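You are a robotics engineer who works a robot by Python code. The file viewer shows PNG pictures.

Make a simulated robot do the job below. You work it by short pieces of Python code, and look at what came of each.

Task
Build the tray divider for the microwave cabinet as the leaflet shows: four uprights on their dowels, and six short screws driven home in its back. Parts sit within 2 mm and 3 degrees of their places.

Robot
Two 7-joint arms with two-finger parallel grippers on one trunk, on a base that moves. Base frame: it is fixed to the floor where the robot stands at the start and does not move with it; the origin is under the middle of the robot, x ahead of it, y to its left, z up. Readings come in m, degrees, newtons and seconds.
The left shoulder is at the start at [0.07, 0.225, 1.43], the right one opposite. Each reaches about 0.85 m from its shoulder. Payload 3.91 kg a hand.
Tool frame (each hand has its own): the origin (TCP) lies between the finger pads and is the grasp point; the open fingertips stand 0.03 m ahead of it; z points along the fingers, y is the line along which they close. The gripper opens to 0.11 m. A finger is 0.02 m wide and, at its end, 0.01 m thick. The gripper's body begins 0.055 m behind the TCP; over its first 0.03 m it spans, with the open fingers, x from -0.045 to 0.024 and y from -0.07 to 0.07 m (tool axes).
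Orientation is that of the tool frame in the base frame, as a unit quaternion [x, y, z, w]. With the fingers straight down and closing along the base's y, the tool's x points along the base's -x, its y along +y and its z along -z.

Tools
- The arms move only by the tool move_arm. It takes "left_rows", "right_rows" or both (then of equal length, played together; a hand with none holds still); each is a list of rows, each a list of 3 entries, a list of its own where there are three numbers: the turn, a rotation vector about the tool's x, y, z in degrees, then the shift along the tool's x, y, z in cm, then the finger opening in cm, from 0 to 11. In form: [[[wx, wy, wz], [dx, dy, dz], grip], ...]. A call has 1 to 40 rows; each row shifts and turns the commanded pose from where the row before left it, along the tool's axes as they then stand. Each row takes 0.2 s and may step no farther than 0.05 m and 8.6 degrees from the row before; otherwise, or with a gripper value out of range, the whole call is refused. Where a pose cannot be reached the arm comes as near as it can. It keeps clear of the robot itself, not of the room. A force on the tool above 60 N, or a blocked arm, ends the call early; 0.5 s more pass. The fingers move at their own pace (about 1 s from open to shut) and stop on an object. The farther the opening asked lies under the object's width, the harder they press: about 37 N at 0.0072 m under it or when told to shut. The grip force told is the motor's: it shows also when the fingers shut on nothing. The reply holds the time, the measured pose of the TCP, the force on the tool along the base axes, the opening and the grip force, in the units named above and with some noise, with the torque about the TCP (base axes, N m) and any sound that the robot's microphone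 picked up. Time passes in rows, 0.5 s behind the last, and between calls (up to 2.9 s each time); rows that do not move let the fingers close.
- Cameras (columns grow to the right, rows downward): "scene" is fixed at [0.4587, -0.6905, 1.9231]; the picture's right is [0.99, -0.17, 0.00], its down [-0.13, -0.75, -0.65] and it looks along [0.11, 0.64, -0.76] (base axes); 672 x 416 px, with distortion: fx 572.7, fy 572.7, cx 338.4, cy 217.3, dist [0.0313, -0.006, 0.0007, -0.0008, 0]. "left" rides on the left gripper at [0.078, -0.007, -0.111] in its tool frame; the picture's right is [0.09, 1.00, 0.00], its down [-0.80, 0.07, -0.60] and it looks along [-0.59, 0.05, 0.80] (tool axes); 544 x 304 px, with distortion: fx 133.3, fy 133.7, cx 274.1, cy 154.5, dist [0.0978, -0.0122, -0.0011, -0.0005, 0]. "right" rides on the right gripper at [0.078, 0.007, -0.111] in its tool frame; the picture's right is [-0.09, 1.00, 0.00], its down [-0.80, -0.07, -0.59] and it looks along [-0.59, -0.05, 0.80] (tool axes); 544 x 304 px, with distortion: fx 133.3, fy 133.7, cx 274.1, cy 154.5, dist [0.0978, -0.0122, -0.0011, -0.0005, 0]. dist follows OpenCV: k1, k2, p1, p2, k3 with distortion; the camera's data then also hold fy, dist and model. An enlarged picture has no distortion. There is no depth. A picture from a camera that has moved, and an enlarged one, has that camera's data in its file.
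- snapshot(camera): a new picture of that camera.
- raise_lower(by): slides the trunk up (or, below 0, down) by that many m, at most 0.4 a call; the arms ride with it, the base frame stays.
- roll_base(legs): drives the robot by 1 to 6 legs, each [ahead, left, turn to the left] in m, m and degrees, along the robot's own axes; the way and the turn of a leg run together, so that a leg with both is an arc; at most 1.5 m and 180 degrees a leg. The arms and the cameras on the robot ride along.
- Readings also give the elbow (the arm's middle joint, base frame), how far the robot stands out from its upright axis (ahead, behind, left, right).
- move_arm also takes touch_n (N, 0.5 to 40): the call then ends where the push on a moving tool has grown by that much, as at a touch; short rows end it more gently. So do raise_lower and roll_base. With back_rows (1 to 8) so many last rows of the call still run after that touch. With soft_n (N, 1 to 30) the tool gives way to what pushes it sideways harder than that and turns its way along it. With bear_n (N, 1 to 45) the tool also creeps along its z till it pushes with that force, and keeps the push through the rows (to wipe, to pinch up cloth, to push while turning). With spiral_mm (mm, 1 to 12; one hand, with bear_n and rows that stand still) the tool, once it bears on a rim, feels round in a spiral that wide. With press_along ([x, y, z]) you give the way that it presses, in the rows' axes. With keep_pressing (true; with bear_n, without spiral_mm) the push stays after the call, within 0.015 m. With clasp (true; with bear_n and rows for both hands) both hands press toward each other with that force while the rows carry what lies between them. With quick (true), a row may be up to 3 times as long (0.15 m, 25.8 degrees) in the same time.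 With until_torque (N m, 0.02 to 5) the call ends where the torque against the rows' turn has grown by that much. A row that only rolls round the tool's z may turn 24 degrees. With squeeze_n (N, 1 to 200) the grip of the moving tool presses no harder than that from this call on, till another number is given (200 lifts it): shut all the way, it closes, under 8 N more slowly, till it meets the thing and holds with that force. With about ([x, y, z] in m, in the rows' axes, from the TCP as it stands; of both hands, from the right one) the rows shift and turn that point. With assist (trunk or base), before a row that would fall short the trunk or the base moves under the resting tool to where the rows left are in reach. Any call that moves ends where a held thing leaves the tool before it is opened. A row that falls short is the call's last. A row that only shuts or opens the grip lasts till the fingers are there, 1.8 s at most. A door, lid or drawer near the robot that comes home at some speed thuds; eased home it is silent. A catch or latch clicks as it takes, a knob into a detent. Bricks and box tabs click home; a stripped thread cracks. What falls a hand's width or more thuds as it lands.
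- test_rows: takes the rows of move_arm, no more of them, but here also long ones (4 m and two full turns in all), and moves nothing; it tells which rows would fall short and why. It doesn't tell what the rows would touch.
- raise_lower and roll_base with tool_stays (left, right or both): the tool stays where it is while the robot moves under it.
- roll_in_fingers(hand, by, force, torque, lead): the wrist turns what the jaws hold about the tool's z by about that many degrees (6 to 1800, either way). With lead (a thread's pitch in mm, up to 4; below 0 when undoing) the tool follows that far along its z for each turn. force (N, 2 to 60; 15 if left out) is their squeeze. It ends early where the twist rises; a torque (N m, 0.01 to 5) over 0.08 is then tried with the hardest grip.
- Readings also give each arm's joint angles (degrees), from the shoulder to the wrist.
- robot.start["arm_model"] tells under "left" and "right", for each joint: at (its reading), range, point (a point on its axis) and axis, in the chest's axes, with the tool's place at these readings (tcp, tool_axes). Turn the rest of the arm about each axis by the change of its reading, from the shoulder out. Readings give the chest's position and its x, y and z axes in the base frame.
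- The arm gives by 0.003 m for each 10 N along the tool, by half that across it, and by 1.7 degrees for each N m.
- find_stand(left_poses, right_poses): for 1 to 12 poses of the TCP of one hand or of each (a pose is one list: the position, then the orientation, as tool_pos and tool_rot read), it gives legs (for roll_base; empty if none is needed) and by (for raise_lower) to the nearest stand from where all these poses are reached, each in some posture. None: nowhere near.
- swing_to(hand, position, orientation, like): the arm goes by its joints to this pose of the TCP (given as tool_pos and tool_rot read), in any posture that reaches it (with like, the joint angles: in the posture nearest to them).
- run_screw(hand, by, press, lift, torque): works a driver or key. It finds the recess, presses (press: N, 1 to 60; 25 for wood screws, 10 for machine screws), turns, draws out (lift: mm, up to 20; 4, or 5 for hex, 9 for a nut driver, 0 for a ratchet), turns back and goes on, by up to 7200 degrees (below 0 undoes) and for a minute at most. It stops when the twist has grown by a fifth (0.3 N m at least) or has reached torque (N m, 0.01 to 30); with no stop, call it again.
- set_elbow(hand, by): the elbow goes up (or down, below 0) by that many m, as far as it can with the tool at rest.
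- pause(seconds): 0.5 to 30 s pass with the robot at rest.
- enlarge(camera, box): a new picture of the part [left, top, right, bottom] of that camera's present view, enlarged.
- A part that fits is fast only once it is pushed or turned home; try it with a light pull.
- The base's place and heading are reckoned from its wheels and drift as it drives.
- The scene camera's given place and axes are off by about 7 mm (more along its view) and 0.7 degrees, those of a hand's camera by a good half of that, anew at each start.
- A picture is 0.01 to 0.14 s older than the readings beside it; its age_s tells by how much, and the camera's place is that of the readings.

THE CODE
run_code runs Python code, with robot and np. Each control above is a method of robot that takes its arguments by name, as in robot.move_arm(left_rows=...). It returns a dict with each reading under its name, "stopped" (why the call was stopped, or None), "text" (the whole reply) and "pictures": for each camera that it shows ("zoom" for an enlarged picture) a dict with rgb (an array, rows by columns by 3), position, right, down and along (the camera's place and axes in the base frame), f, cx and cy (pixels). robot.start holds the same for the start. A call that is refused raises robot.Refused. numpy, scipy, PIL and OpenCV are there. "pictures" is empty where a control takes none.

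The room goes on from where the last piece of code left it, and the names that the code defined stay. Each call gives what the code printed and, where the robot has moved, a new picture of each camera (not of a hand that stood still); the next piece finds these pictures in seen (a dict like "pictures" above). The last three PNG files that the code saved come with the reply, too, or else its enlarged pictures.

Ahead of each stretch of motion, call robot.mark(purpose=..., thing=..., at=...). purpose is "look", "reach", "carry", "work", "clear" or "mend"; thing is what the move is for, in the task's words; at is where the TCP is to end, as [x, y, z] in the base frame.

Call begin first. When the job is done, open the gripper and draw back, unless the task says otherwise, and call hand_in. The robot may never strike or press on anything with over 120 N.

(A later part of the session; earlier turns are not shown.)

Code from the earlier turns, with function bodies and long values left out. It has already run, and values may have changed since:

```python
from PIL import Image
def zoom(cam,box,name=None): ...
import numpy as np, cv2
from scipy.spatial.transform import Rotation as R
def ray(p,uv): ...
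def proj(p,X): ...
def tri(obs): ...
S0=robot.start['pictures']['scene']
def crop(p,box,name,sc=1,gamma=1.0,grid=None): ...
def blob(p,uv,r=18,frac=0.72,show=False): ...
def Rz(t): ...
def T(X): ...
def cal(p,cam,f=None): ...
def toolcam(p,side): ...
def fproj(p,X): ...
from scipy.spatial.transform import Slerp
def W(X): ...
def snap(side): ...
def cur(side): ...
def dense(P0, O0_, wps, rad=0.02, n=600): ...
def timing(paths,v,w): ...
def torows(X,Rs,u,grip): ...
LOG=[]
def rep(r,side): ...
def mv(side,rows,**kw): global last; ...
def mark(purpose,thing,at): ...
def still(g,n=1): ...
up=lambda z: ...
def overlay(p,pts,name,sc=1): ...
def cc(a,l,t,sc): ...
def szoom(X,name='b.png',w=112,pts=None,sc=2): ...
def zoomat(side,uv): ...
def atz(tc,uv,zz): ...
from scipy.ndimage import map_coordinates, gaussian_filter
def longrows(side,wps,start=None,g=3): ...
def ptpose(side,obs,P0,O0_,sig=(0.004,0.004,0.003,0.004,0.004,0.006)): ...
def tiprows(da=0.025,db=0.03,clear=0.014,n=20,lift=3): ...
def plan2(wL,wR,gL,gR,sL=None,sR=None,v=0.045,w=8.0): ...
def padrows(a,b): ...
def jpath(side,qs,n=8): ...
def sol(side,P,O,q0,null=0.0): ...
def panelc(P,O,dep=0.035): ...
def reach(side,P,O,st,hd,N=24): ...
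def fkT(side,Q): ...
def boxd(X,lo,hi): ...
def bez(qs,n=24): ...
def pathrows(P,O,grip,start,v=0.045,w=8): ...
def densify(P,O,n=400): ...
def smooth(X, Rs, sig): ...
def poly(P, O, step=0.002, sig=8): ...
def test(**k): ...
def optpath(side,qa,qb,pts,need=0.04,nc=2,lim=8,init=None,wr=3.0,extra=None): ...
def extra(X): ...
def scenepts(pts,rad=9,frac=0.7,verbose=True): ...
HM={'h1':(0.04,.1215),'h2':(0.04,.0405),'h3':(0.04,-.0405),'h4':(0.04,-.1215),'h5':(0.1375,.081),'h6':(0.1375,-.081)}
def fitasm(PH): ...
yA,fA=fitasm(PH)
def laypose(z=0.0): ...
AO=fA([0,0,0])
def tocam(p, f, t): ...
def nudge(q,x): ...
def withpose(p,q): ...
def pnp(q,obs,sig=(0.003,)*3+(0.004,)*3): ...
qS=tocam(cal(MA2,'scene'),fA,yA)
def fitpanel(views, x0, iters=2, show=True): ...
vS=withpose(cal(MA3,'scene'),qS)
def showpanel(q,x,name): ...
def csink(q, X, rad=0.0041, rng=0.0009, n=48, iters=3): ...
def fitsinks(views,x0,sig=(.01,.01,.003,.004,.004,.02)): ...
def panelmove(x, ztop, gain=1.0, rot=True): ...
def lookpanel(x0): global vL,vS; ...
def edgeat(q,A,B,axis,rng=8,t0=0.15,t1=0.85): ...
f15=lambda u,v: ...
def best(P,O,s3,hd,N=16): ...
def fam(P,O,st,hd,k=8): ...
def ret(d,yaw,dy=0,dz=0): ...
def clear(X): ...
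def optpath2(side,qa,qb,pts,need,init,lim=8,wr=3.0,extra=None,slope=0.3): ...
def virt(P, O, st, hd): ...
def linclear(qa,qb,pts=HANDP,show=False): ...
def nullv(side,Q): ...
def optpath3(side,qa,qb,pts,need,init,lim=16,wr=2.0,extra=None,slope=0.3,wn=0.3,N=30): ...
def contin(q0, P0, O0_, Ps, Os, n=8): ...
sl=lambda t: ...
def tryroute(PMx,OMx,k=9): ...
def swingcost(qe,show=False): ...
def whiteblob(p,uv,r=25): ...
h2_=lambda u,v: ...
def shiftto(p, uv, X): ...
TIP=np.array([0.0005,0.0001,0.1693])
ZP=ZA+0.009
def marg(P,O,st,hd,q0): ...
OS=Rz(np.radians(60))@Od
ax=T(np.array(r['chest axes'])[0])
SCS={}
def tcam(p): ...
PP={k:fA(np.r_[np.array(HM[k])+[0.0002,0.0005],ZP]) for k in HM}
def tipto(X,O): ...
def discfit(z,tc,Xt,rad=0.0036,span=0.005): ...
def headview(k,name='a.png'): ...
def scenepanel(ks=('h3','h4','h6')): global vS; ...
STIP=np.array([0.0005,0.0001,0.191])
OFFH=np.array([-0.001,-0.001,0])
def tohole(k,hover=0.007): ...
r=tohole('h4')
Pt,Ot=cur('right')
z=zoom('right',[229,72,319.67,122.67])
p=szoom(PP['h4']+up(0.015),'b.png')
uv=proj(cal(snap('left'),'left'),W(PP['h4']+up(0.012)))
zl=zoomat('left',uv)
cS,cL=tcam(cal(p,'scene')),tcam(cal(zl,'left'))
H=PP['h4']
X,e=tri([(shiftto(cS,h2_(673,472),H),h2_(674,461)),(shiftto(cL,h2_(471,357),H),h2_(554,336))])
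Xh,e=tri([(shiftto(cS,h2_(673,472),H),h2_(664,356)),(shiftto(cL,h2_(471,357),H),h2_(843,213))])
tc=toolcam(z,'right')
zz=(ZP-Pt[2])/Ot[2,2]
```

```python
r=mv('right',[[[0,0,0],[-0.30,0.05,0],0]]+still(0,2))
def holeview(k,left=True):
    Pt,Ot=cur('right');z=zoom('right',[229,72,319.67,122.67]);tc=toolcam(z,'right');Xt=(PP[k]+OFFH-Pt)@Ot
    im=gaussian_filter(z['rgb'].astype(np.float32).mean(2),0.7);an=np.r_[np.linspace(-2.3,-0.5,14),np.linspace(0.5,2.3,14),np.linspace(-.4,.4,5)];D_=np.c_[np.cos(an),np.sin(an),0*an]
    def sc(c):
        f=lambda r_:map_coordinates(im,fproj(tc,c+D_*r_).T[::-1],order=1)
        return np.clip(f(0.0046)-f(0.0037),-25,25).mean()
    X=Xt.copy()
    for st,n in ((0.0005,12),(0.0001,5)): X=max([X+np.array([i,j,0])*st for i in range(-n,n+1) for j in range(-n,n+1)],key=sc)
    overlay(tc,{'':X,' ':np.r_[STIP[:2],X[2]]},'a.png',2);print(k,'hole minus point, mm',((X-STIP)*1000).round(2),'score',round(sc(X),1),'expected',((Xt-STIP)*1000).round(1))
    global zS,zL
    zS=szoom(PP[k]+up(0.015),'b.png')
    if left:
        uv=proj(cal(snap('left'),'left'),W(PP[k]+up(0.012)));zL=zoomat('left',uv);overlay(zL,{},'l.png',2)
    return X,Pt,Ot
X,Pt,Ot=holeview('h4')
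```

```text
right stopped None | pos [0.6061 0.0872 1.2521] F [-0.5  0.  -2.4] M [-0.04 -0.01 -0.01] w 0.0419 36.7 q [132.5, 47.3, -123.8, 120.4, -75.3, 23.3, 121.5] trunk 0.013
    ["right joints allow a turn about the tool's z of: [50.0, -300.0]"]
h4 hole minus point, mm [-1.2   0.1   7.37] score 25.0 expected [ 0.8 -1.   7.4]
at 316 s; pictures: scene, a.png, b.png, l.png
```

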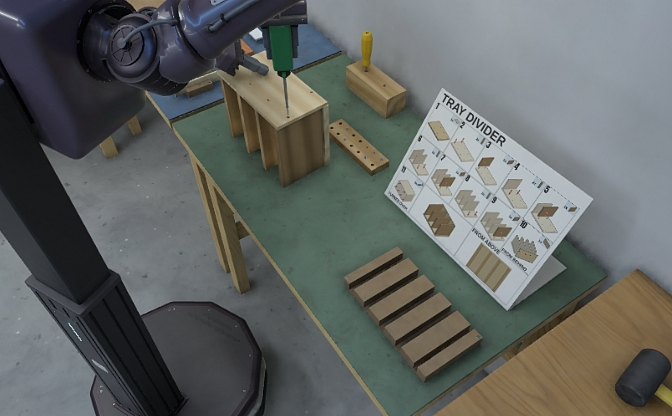

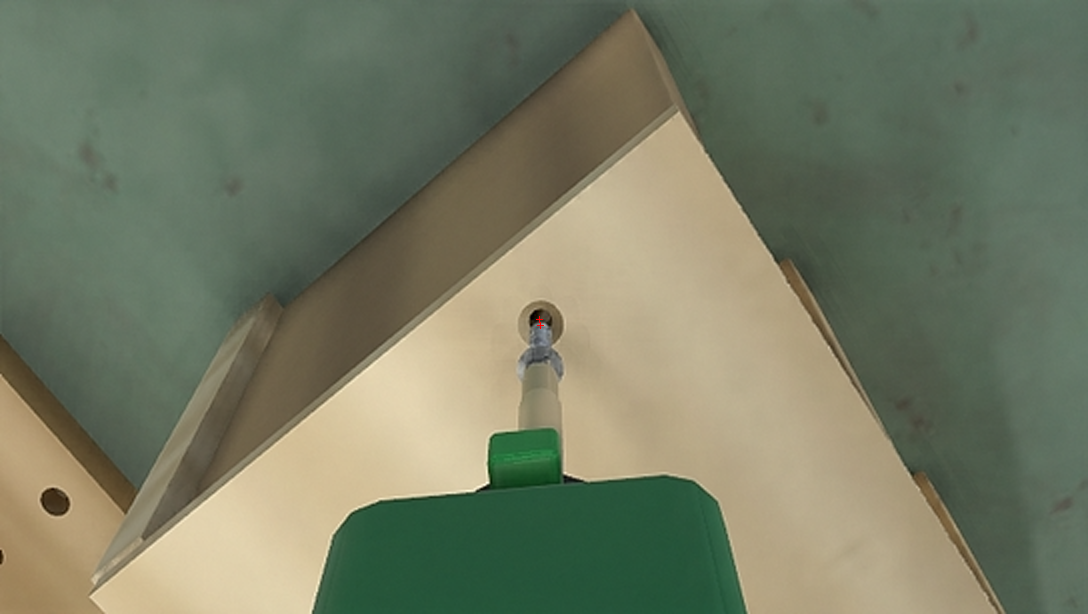

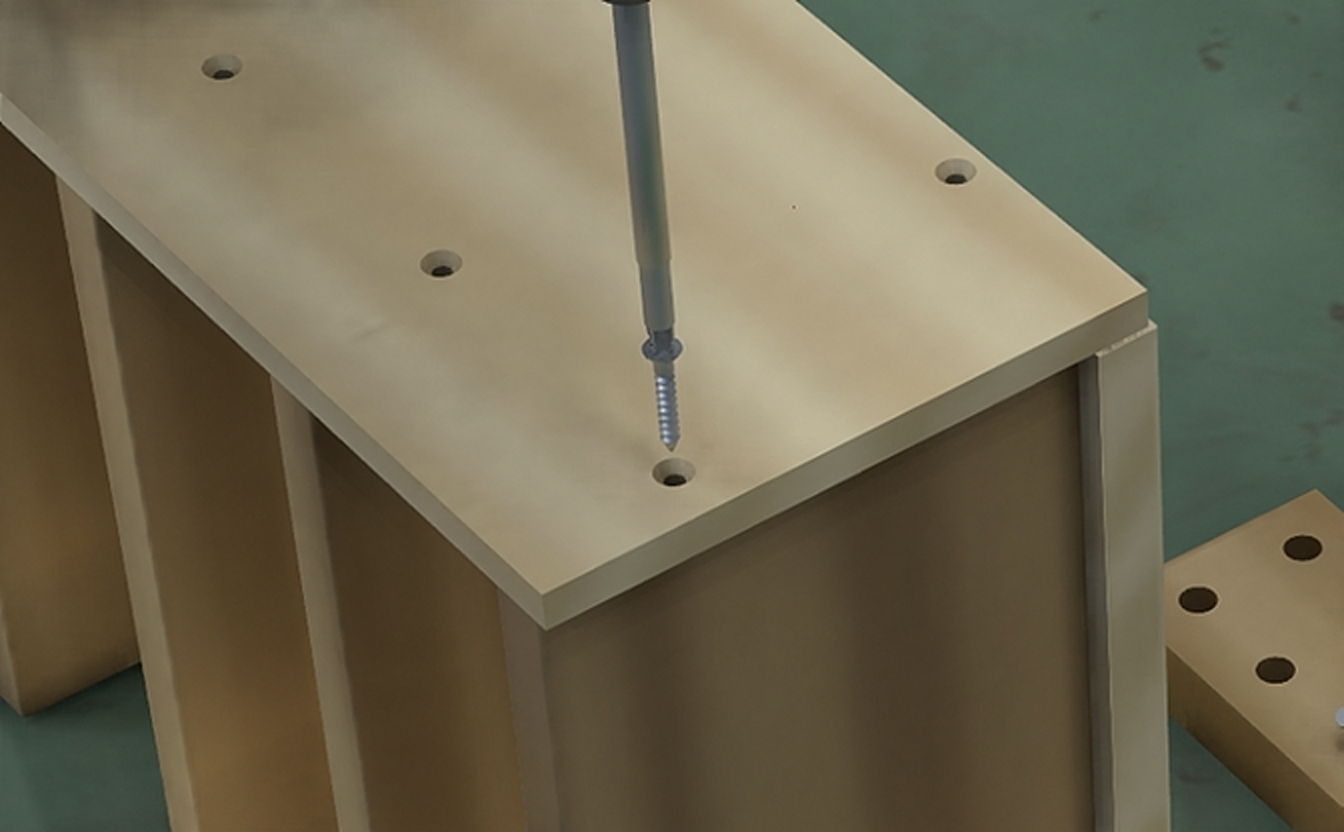

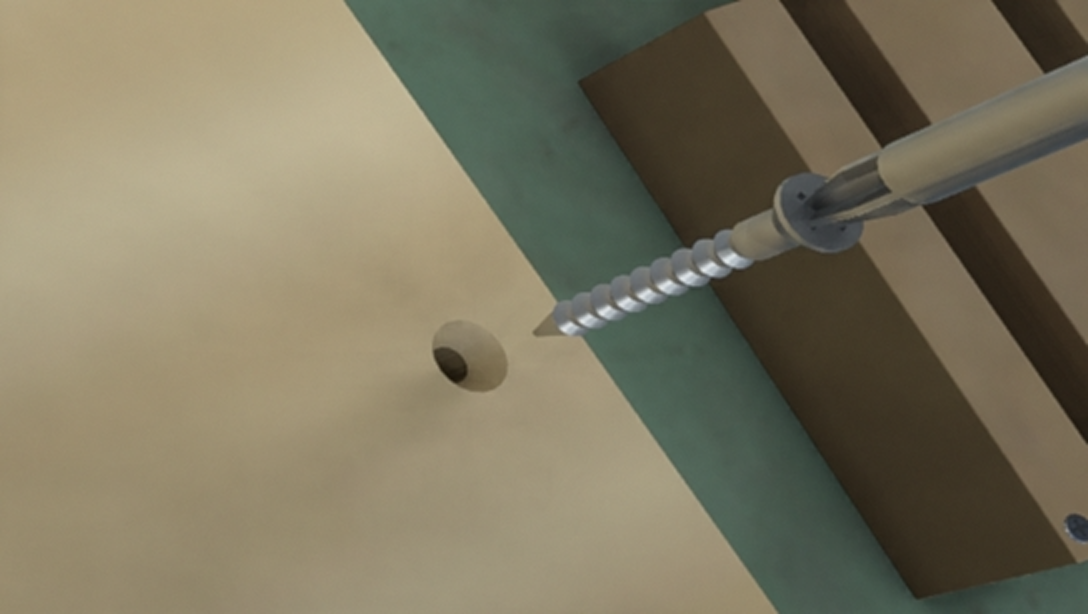

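```python
cS,cL=tcam(cal(zS,'scene')),tcam(cal(zL,'left'))
Xq,e=tri([(shiftto(cS,h2_(673,472),H),h2_(672,452)),(shiftto(cL,h2_(470,356),H),h2_(532,335))]);print('hole minus tip, tool axes',((H-Xq)@Ot*1000).round(2))
mark('work','screw',Pt-up(0.03))
r=robot.run_screw(hand='right',by=7200,press=25,lift=12);last=r;LOG.append(r);rep(r,'right');rep(r,'left');print(r['time'])
Pt,Ot=cur('right');print(Pt,np.degrees(R.from_matrix(Ot@OS.T).as_rotvec()).round(2))
def after(k,left=True):
    z=zoom('right',[229,72,319.67,122.67]);overlay(z,{},'a.png',2)
    szoom(PP[k]+up(0.015),'b.png')
    if left:
        uv=proj(cal(snap('left'),'left'),W(PP[k]+up(0.006)));overlay(zoomat('left',uv),{},'l.png',2)
after('h4');scenepanel(('h2','h3','h5','h6'))
```

```text
hole minus tip, tool axes [-0.93  0.07  5.68]
right stopped the bit has left its recess | pos [0.6019 0.0832 1.2375] F [-0.3 -0.1 -2.8] M [0.   0.01 0.01] w 0.0419 37.0 q [128.9, 50.3, -122.1, 121.8, -75.1, 20.2, 121.0] trunk 0.012
    ['turned: 0.0', 'stopped: the bit has left its recess']
left stopped the bit has left its recess | pos [0.6312 0.2672 1.0847] F [ 0.7 -0.6 15.2] M [-0.1  -0.24  0.  ] w 0.0 29.0 q [10.6, 10.9, -29.7, 101.7, -37.0, -45.6, -152.9] trunk 0.012
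    ['turned: 0.0', 'stopped: the bit has left its recess']
348.2
[0.6017035  0.0824909  1.23723746] [1.59 0.5  0.28]
h2 [-0.46  0.02] 4.17 29 | h3 [-0.03  0.19] 4.14 38 | h5 [1.33 1.29] 4.11 43 | h6 [0.05 0.71] 4.12 38 |
at 348 s; pictures: scene, right, a.png, b.png, l.png
```

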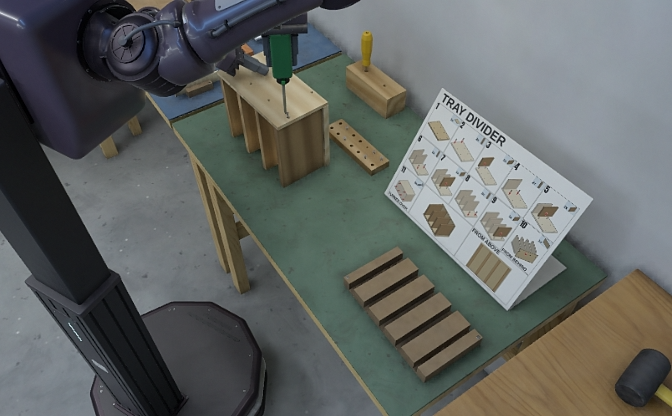

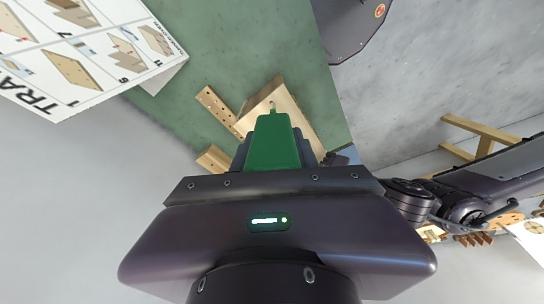

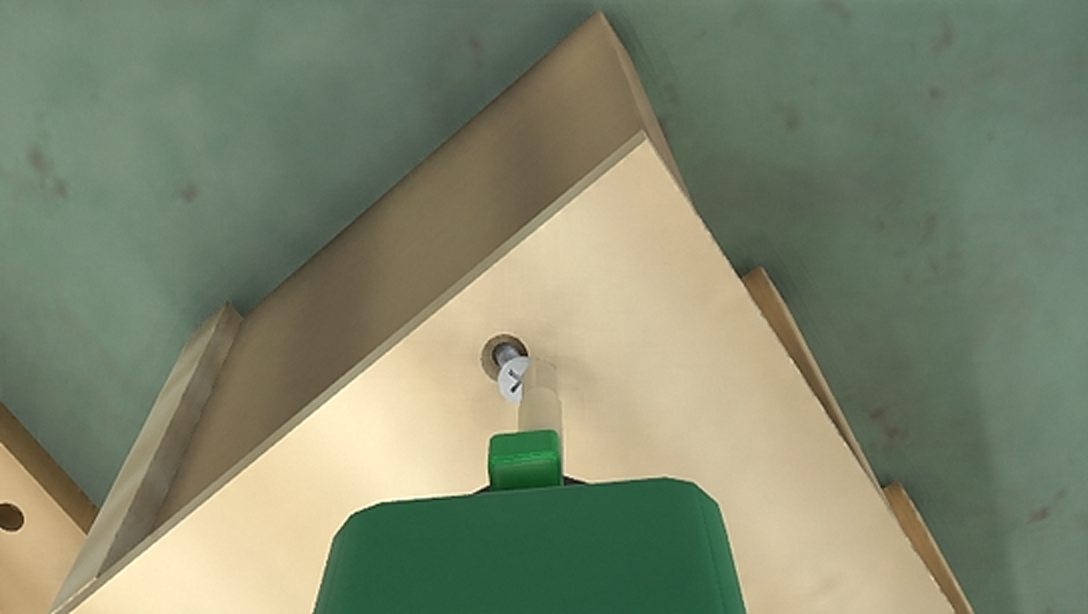

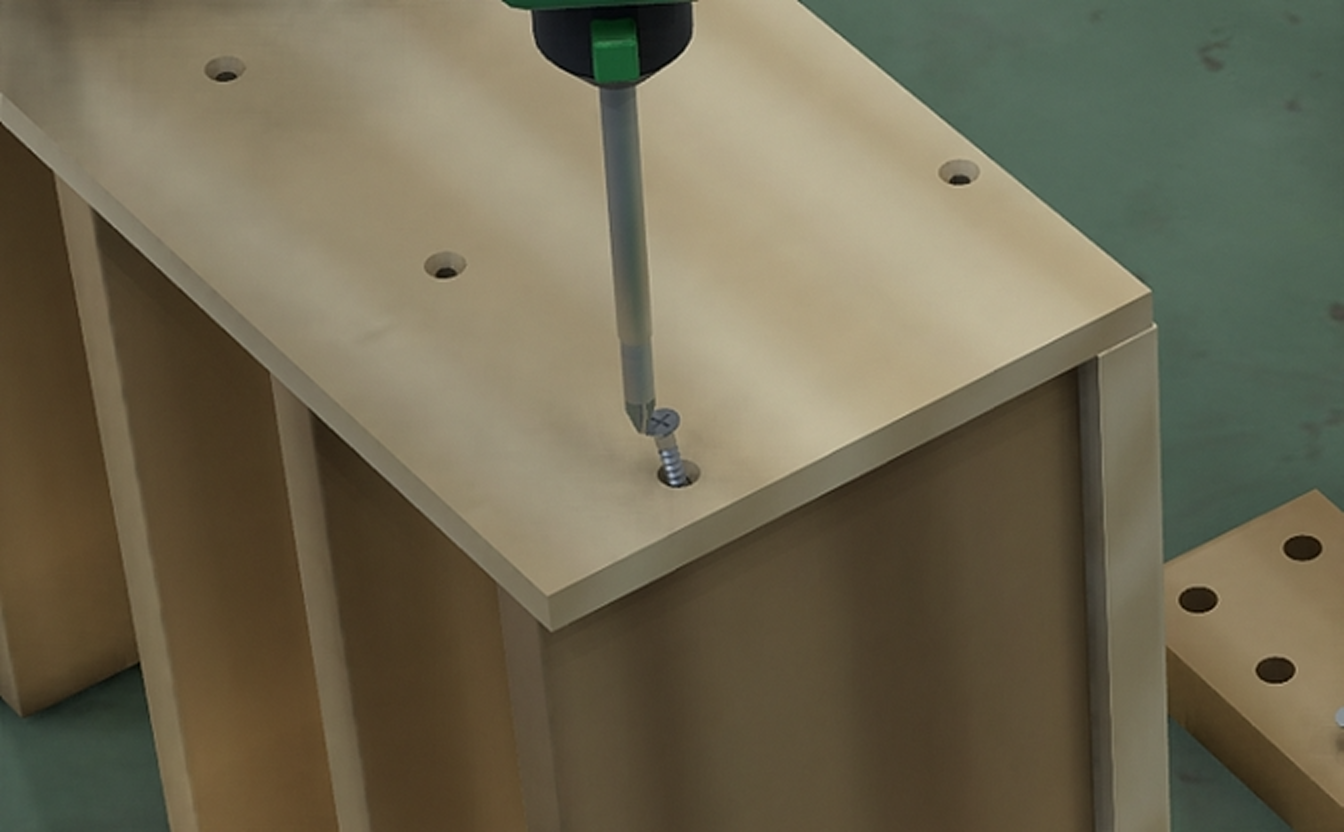

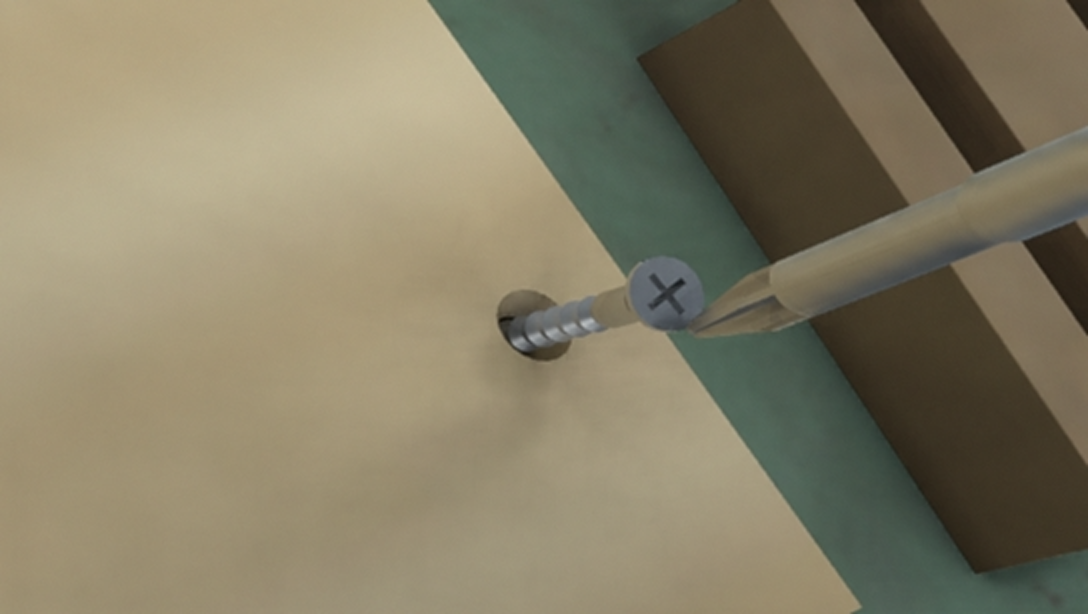

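```python
print(r['text'])
zS=szoom(PP['h4']+up(0.015),'b.png');uv=proj(cal(snap('left'),'left'),W(PP['h4']+up(0.006)));zL=zoomat('left',uv);zR=zoom('right',[229,72,319.67,122.67])
a=crop(zS,(300,185,370,255),'c.png',sc=9);b=crop(zL,(235,105,385,205),'c.png',sc=7);c_=crop(zR,(225,155,295,225),'c.png',sc=9)
Image.fromarray(np.hstack([a,c_])).save('c.png');Image.fromarray(b).save('d.png')
scenepanel(('h2','h3','h6'));Image.fromarray(vS['rgb']).save('m.png')
```

```text
time: 348.2
left_tool_pos: [0.4572, 0.5106, 1.0847]
left_tool_rot: [0.902, 0.001, 0.432, -0.003]
left_wrist_force: [0.9, -0.2, 15.2]
left_still pressing with: 14
left_moment: [0.01, -0.26, 0.0]
left_grip_width: 0.0
left_finger_force: 29.0
left_joint angles: [10.6, 10.9, -29.7, 101.7, -37.0, -45.6, -152.9]
left_elbow: [-0.0319, 0.4442, 1.1466]
right_tool_pos: [0.5091, 0.3317, 1.2375]
right_tool_rot: [-0.679, 0.734, 0.014, 0.0]
right_wrist_force: [-0.2, -0.2, -2.8]
right_moment: [0.0, 0.01, 0.01]
right_grip_width: 0.0419
right_finger_force: 37.0
right_joint angles: [128.9, 50.3, -122.1, 121.8, -75.1, 20.2, 121.0]
right_elbow: [0.572, 0.0434, 1.5516]
trunk travel left (down, up): [-0.928, 0.012]
robot x, y, heading: [0.0813, 0.1602, 49.1]
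stands out: [0.536, 0.265, 0.339, 0.521]
chest position: [0.084, 0.161, 1.4332]
chest axes: [[0.6554, 0.7553, -0.0022], [-0.7553, 0.6554, 0.0009], [0.0021, 0.0011, 1.0]]
turned: 0.0
stopped: the bit has left its recess
h2 [-0.46  0.03] 4.17 29 | h3 [-0.04  0.19] 4.14 38 | h6 [0.05 0.72] 4.13 38 |
at 348 s; pictures: c.png, d.png, m.png
```

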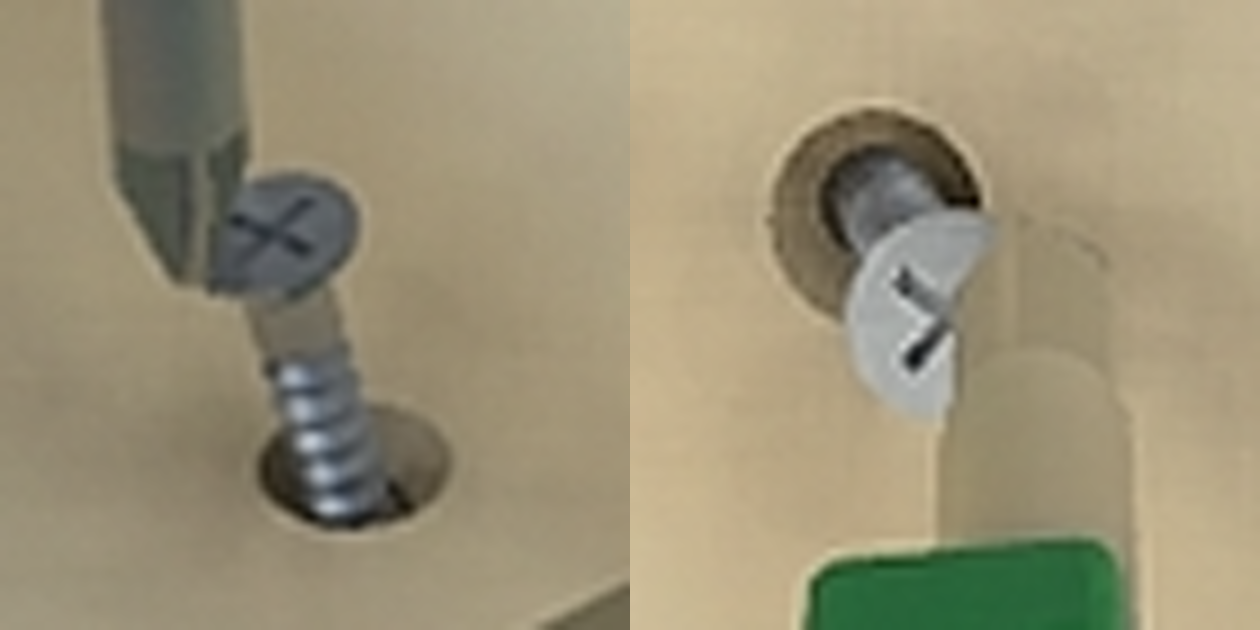

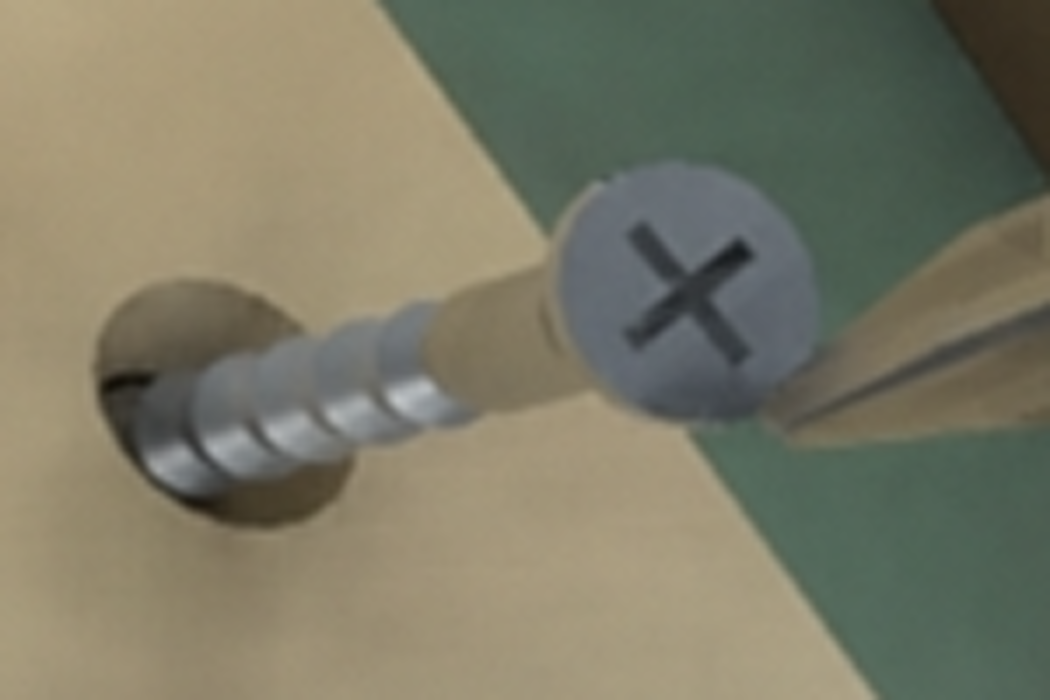

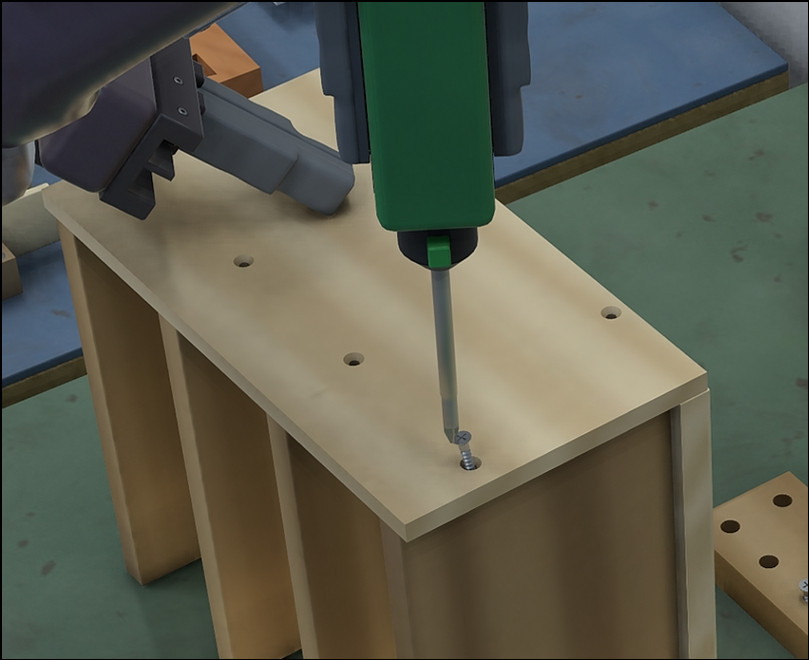

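```python
print(p['cx'],p['cy'],p['f'],zS['cx'],zS['cy'],zS['f'])
for nm,z_ in (('before',p),('after',zS)):
    q=withpose(cal(z_,'scene'),qS);print(nm,end=': ')
    for k in ('h2','h3','h6'):
        X,rad,uv,n=csink(q,np.r_[HM[k],0.0098]);print(k,((X-np.r_[HM[k],0])[:2]*1000).round(2),uv.round(1),end=' | ')
    print('block',[blob(z_,uv,14,0.7)[0].round(1) for uv in ((651,273),(599,299),(637,335))])
    print('   base end',edgeat(q,(0.132,-.135,0.0003),(0.143,-.135,0.0003),1,3),'panel end',edgeat(q,(0.02,-.135,0.0098),(0.14,-.135,0.0098),1,5),'panel near',edgeat(q,(0,-.06,0.0098),(0,-.13,0.0098),0,5),'panel far',edgeat(q,(0.145,-.06,0.0098),(0.145,-.13,0.0098),0,5))
cS,cL,cR=tcam(cal(zS,'scene')),tcam(cal(zL,'left')),tcam(cal(zR,'right'));H=PP['h4']
hS,hL,hR=cc((355,466),300,185,9),cc((226,403),235,105,7),cc((877-630,215),225,155,9)
vs=[shiftto(cS,hS,H),shiftto(cL,hL,H),shiftto(cR,hR,H)]
Xh,e=tri(list(zip(vs,[cc((270,232),300,185,9),cc((688,292),235,105,7),cc((947-630,323),225,155,9)])));print('head minus hole',((Xh-H)*1000).round(2),np.round(e,4))
Xt_,e=tri(list(zip(vs[:2],[cc((193,284),300,185,9),cc((772,428),235,105,7)])));print('bit tip minus hole',((Xt_-H)*1000).round(2),np.round(e,4))
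Xs,e=tri(list(zip(vs[:2],[cc((341,497),300,185,9),cc((170,440),235,105,7)])));print('shank minus hole',((Xs-H)*1000).round(2),np.round(e,4))
ax=(Xh-Xs)/np.linalg.norm(Xh-Xs);print('axis',ax.round(3),'lean',np.degrees(np.arccos(ax[2])).round(1),'point',((Xh-ax*0.0255-H)*1000).round(2))
```

```text
638.9 837.3 3442.0 638.9 837.3 3442.0
before: h2 [-0.67  1.06] [110.5  32.7] | h3 [-0.46  1.18] [220.  131.2] | h6 [-0.54  1.41] [477.3  85.2] | block [array([651. , 273.7]), array([598.5, 299.8]), array([637.3, 334.7])]
   base end -134.59 panel end -133.65 panel near -0.22 panel far 144.51
after: h2 [-0.58  0.02] [112.   33.9] | h3 [-0.12  0.18] [222.1 132.1] | h6 [-0.12  0.72] [479.2  85.6] | block [array([651. , 273.8]), array([598.5, 299.7]), array([637.3, 334.7])]
Traceback (most recent call last):
  File "code179", line 7, in <module>
    print('   base end',edgeat(q,(0.132,-.135,0.0003),(0.143,-.135,0.0003),1,3),'panel end',edgeat(q,(0.02,-.135,0.0098),(0.14,-.135,0.0098),1,5),'panel near',edgeat(q,(0,-.06,0.0098),(0,-.13,0.0098),0,5),'panel far',edgeat(q,(0.145,-.06,0.0098),(0.145,-.13,0.0098),0,5))
                        ~~~~~~^^^^^^^^^^^^^^^^^^^^^^^^^^^^^^^^^^^^^^^^^^^^^^^^^
  File "code140", line 2, in edgeat
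    o,nr=edgeoff(q,np.array(A,float),np.array(B,float),t0,t1,n=12,rng=rng);X=np.array([onz(q,k[1],A[2]) for k in o]);return round(float(np.median(X[:,axis])*1000),2)
                                                                                                                                                  ~^^^^^^^^
IndexError: too many indices for array: array is 1-dimensional, but 2 were indexed
at 348 s; pictures: none, as the robot has not moved
```

```python
cS,cL,cR=tcam(cal(zS,'scene')),tcam(cal(zL,'left')),tcam(cal(zR,'right'));H=PP['h4']
hS,hL,hR=cc((355,466),300,185,9),cc((226,403),235,105,7),cc((877-630,215),225,155,9)
vs=[shiftto(cS,hS,H),shiftto(cL,hL,H),shiftto(cR,hR,H)]
Xh,e=tri(list(zip(vs,[cc((270,232),300,185,9),cc((688,292),235,105,7),cc((947-630,323),225,155,9)])));print('head minus hole',((Xh-H)*1000).round(2),np.round(e,4))
Xt_,e=tri(list(zip(vs[:2],[cc((193,284),300,185,9),cc((772,428),235,105,7)])));print('bit tip minus hole',((Xt_-H)*1000).round(2),np.round(e,4))
# the screw's axis from its centre line in two views
def plane(q,u1,u2): n=np.cross(ray(q,u1),ray(q,u2));return n/np.linalg.norm(n)
n1=plane(vs[0],cc((297,322),300,185,9),cc((343,503),300,185,9));n2=plane(vs[1],cc((500,345),235,105,7),cc((175,437),235,105,7));n3=plane(vs[2],cc((947-630,323),225,155,9),cc((880-630,195),225,155,9))
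ax=np.linalg.svd(np.array([n1,n2,n3]))[2][2];ax*=np.sign(ax[2]);print('axis',ax.round(3),'lean',np.degrees(np.arccos(ax[2])).round(1),'point',((Xh-ax*0.0255-H)*1000).round(2),'at -5mm',((Xh-ax*(Xh[2]-H[2]+0.005)/ax[2]-H)*1000).round(2))
a=crop(p,(530,130,590,190),'c.png',sc=10);b=crop(zS,(530,130,590,190),'c.png',sc=10);a2=crop(p,(240,270,300,330),'c.png',sc=10);b2=crop(zS,(240,270,300,330),'c.png',sc=10)
Image.fromarray(np.vstack([np.hstack([a,b]),np.hstack([a2,b2])])).save('c.png')
```

```text
head minus hole [-2.2   1.46 13.16] [0.0001 0.0001 0.0002]
bit tip minus hole [-6.64  0.87 12.69] [0.0001 0.0001]
axis [-0.138 -0.025  0.99 ] lean 8.1 point [  1.33   2.1  -12.08] at -5mm [ 0.34  1.92 -5.  ]
at 348 s; pictures: c.png
```

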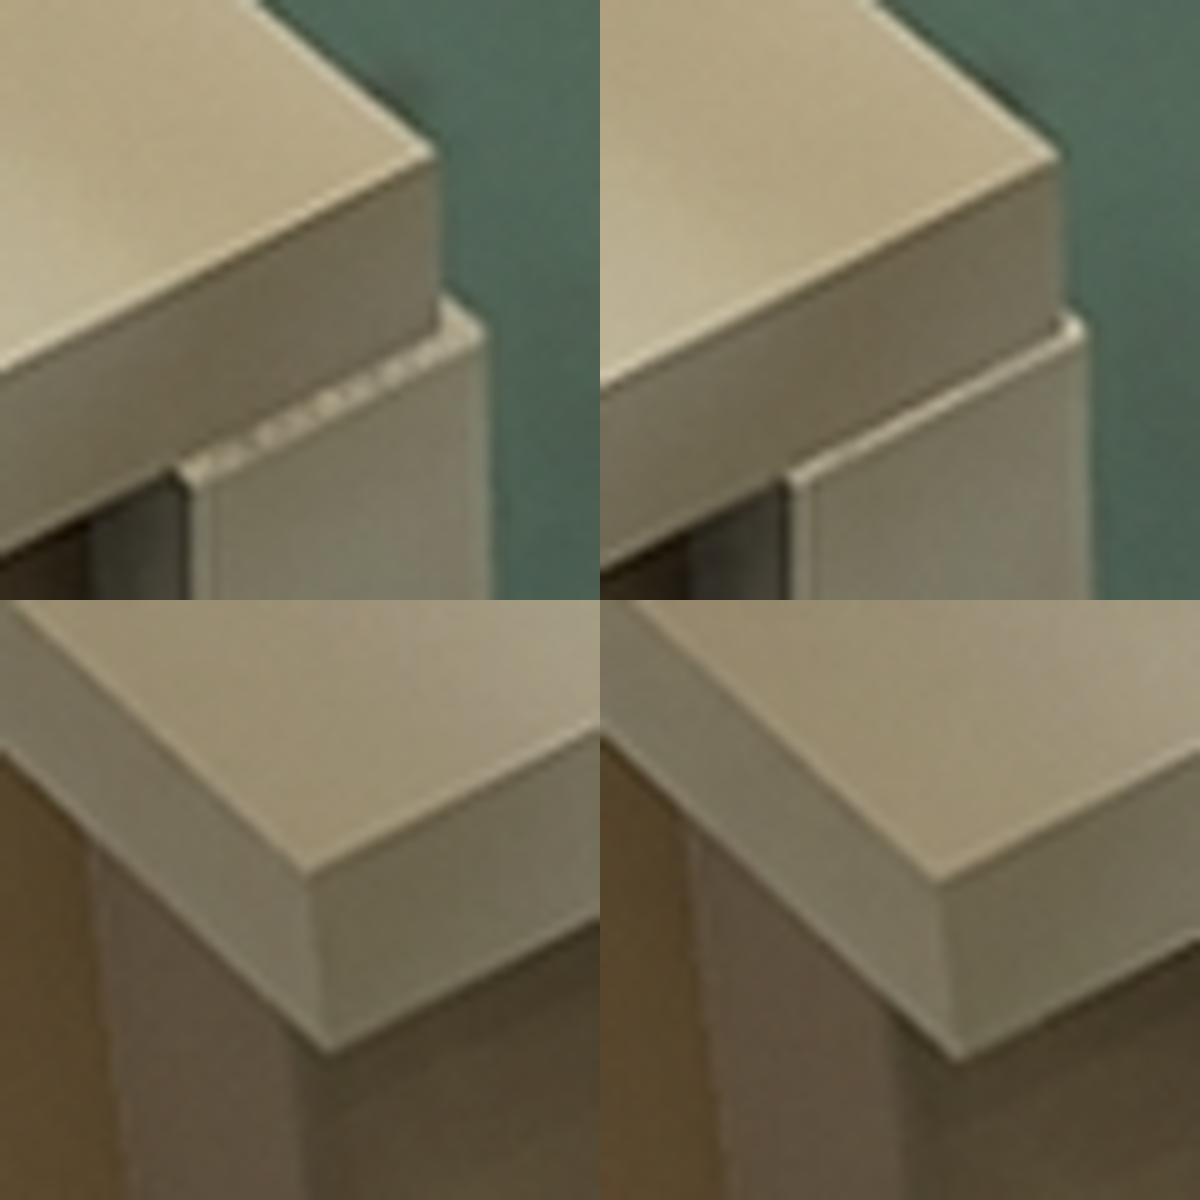

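```python
def curavg(side,n=6):
    c=[cur(side) for i in range(n)];return np.mean([x[0] for x in c],0),R.from_matrix([x[1] for x in c]).mean().as_matrix()
c_=[cur('right') for i in range(4)];print([np.degrees(R.from_matrix(x[1]@OS.T).as_rotvec()).round(2) for x in c_],[x[0].round(4) for x in c_])
Pt,Ot=curavg('right');tipn=Pt+Ot@TIP
dv=Xh-Xt_;dv[2]=0
t1=tipn+up(0.005)+np.array([-0.0003,0,0]);t2=tipn+dv+up(0.005)
Om=Slerp([0,1],R.from_matrix([Ot,OS]))(0.5).as_matrix()
rows=longrows('right',[(tipto(t1-up(0.002),Ot),Ot),(tipto(t1,Ot),Ot),(tipto((t1+t2)/2+up(0.0005),Om),Om),(tipto(t2,OS),OS)],start=(Pt,Ot),g=0)+still(0,2)
mark('mend','screw',tipto(t2,OS));r=mv('right',rows)
def views(k,dz=0.01):
    global zS,zL,zR
    X=PP[k]+up(dz);u,v=proj(cal(S0,'scene'),W(X));zS=zoom('scene',[u-56,v-34.67,u+56,v+34.67]);uv=proj(cal(snap('left'),'left'),W(X));zL=zoomat('left',uv);zR=zoom('right',[229,72,319.67,122.67])
    a=crop(zS,(301,168,371,248),'c.png',sc=8);c_=crop(zR,(235,135,305,215),'c.png',sc=8);Image.fromarray(np.hstack([a,c_])).save('c.png');crop(zL,(172,92,372,212),'d.png',sc=6)
views('h4')
```

```text
[array([1.59, 0.5 , 0.28]), array([1.59, 0.5 , 0.28]), array([1.59, 0.5 , 0.28]), array([1.59, 0.5 , 0.28])] [array([0.6017, 0.0825, 1.2372]), array([0.6017, 0.0825, 1.2372]), array([0.6017, 0.0825, 1.2372]), array([0.6017, 0.0825, 1.2372])]
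right stopped None | pos [0.6052 0.0879 1.243 ] F [ 0.1 -0.7 -3.5] M [-0.02 -0.01  0.03] w 0.0419 37.3 q [129.0, 48.1, -121.3, 120.7, -76.2, 20.9, 121.6] trunk 0.012
    ["right joints allow a turn about the tool's z of: [50.0, -300.0]"]
at 350 s; pictures: scene, right, c.png, d.png
```

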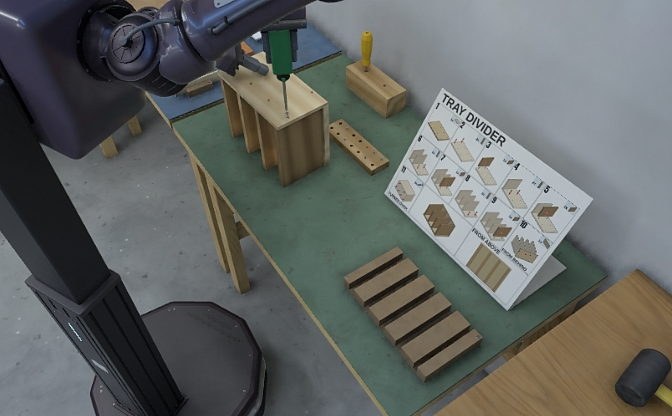

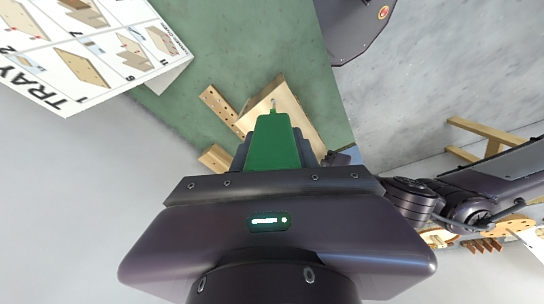

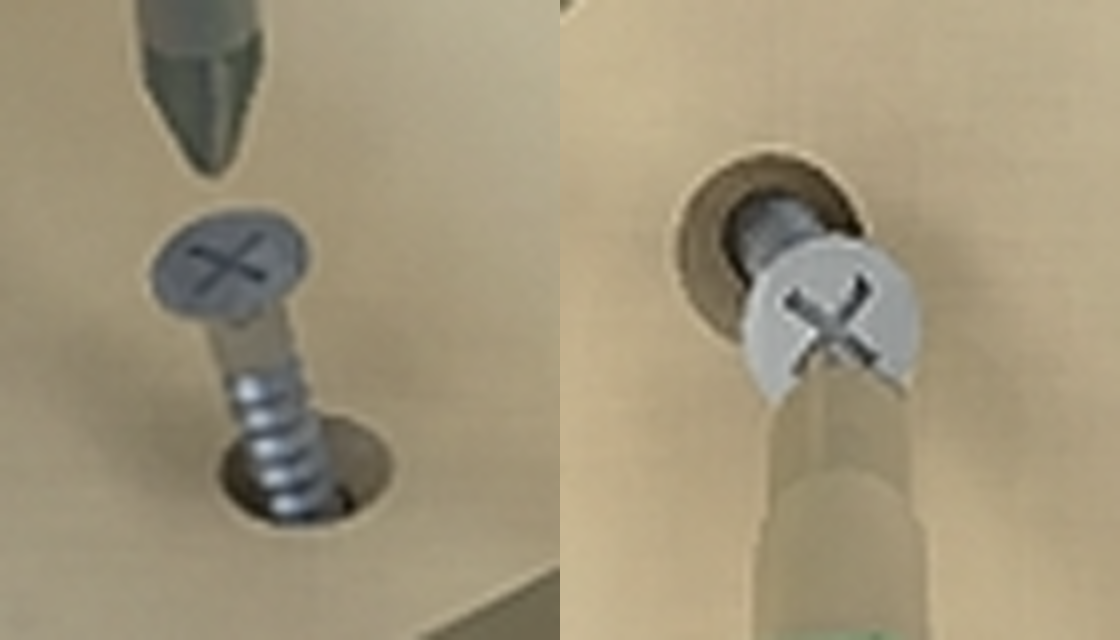

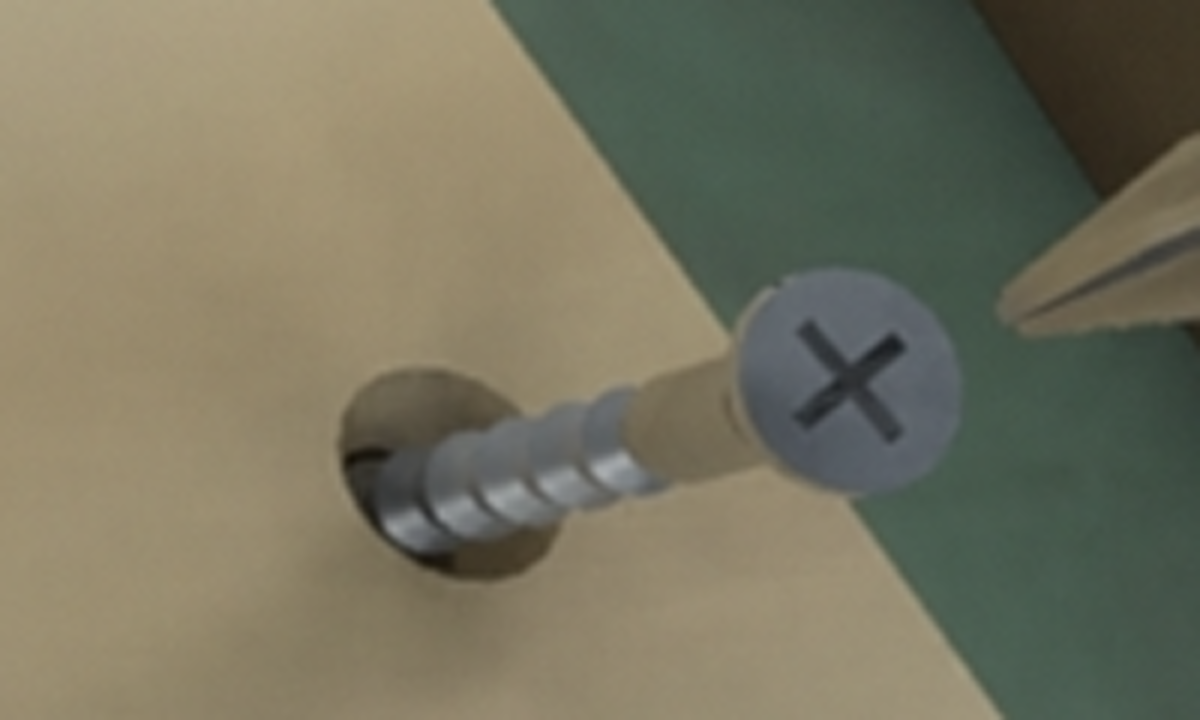

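```python
def trio(k,hS,hL,*pts):
    cS,cL=tcam(cal(zS,'scene')),tcam(cal(zL,'left'));H=PP[k];fs_=lambda u:cc(u,301,168,8);fl=lambda u:cc(u,172,92,6)
    vs=[shiftto(cS,fs_(hS),H),shiftto(cL,fl(hL),H)];out=[]
    for a,b in pts:
        X,e=tri(list(zip(vs,[fs_(a),fl(b)])));out.append(X-H);print(((X-H)*1000).round(2),np.round(e,4))
    return out
hd_,tp_=trio('h4',(307,466),(449,474),((229,264),(850,381)),((210,176),(1008,313)))
Pt,Ot=cur('right');d=(hd_-tp_)@Ot;print(d*1000)
rows=[[[0,0,0],[d[0]*80,d[1]*80,0.3],0]]+[[[0,0,0],[0,0,0.15],0]]*6
r=mv('right',rows,touch_n=3)
views('h4')
```

```text
[-2.51  1.15 13.06] [0. 0.]
[-2.61  1.71 18.24] [0.0002 0.0002]
[ 0.46304615 -0.36675502  5.17817944]
right stopped stopped in row 5 (right hand): the force on the tool changed by as much as was asked; the commanded pose now lies on the row's line, as far along as the tool got | pos [0.6056 0.0878 1.2373] F [-0.   0.2 -3.9] M [ 0.02 -0.01 -0.01] w 0.0419 37.8 q [128.3, 48.3, -121.6, 120.7, -75.9, 20.1, 121.4] trunk 0.012
    ["right joints allow a turn about the tool's z of: [50.0, -300.0]", "stopped in row 5 (right hand): the force on the tool changed by as much as was asked; the commanded pose now lies on the row's line, as far along as the tool got"]
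at 351 s; pictures: scene, right, c.png, d.png
```

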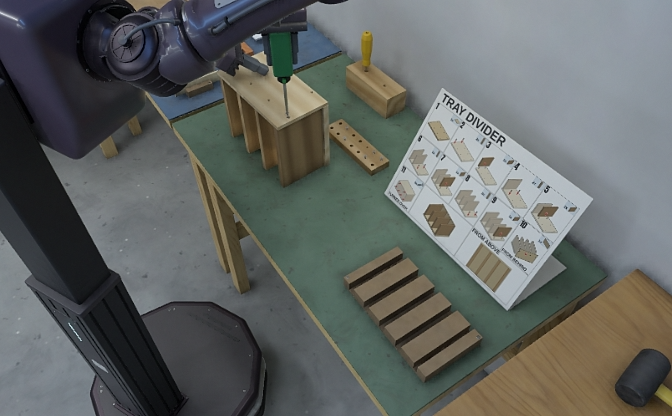

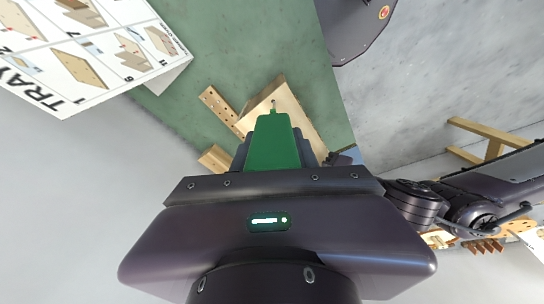

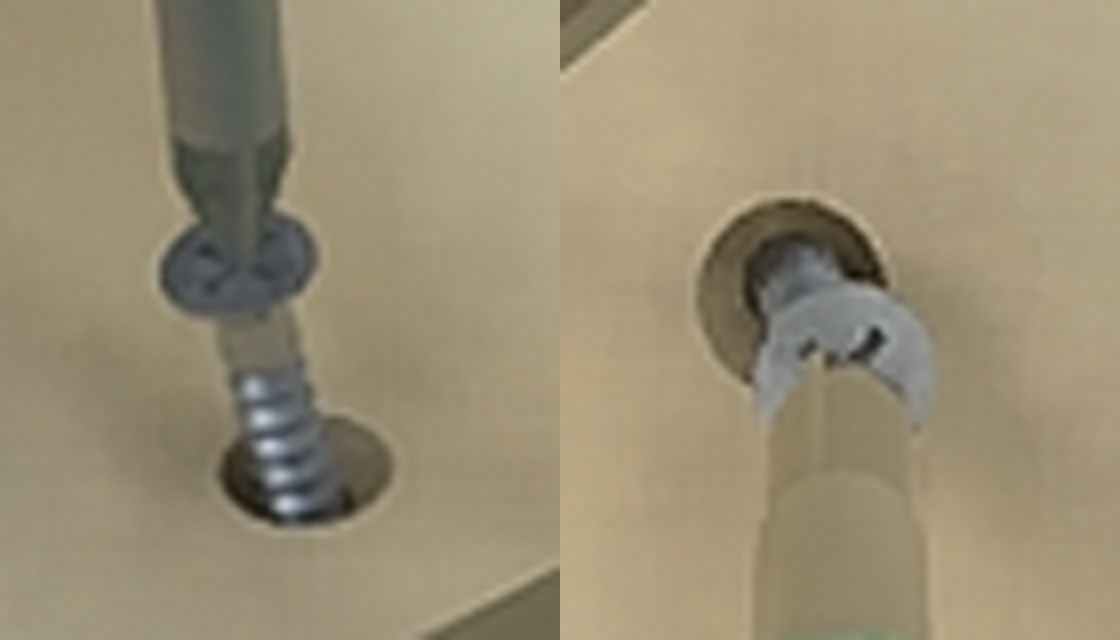

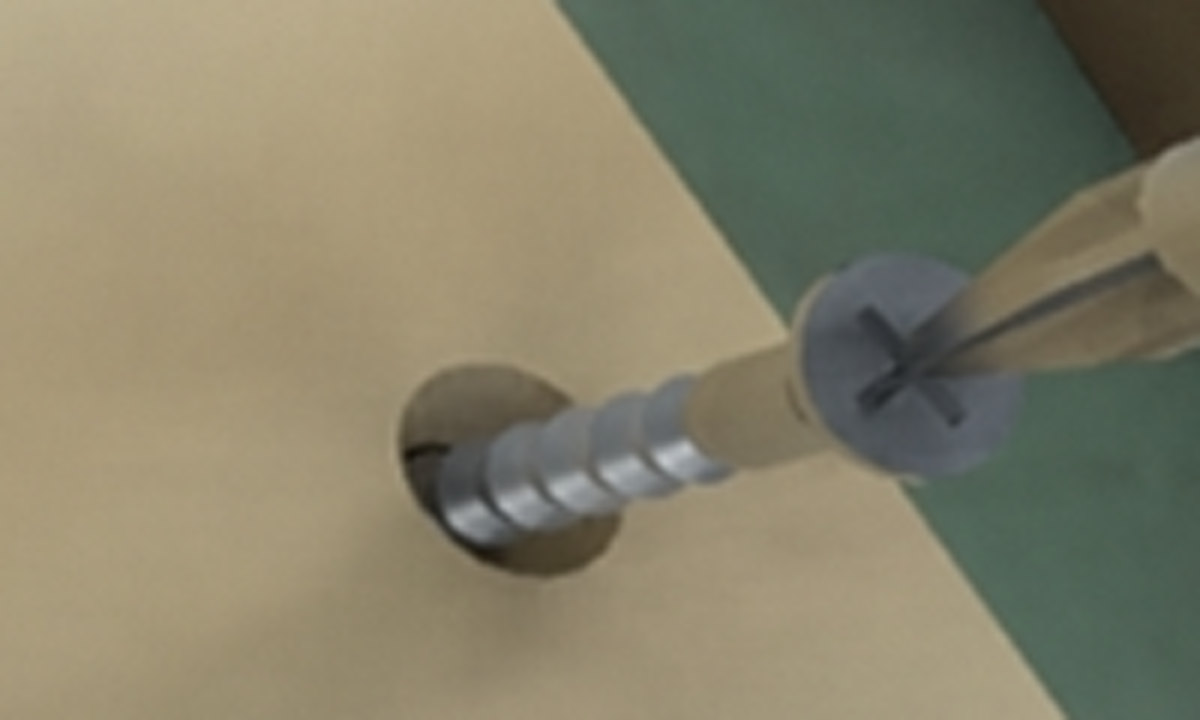

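```python
hd_,=trio('h4',(307,466),(510,470),((238,265),(911,363)))
Pt,Ot=cur('right');d=np.r_[-hd_[:2],0]@Ot;print(d*1000)
rows=still(0,4)+[[[0,0,0],[d[0]*100/3,d[1]*100/3,0],0]]*3+still(0,3)
r=mv('right',rows,bear_n=5);print(T(r['right_mean force']).round(2))
views('h4')
```

```text
[-2.15  0.8  13.1 ] [0.0001 0.0001]
[-0.373633   -2.26475489 -0.00247394]
right stopped None | pos [0.6072 0.0862 1.2363] F [-0.8  0.4  0.9] M [ 0.02  0.1  -0.02] w 0.0419 36.4 q [128.1, 48.6, -121.7, 120.3, -75.9, 20.0, 120.8] trunk 0.012
    ["right joints allow a turn about the tool's z of: [50.0, -300.0]"]
[-0.66  0.2   2.1 ]
at 353 s; pictures: scene, c.png, d.png
```

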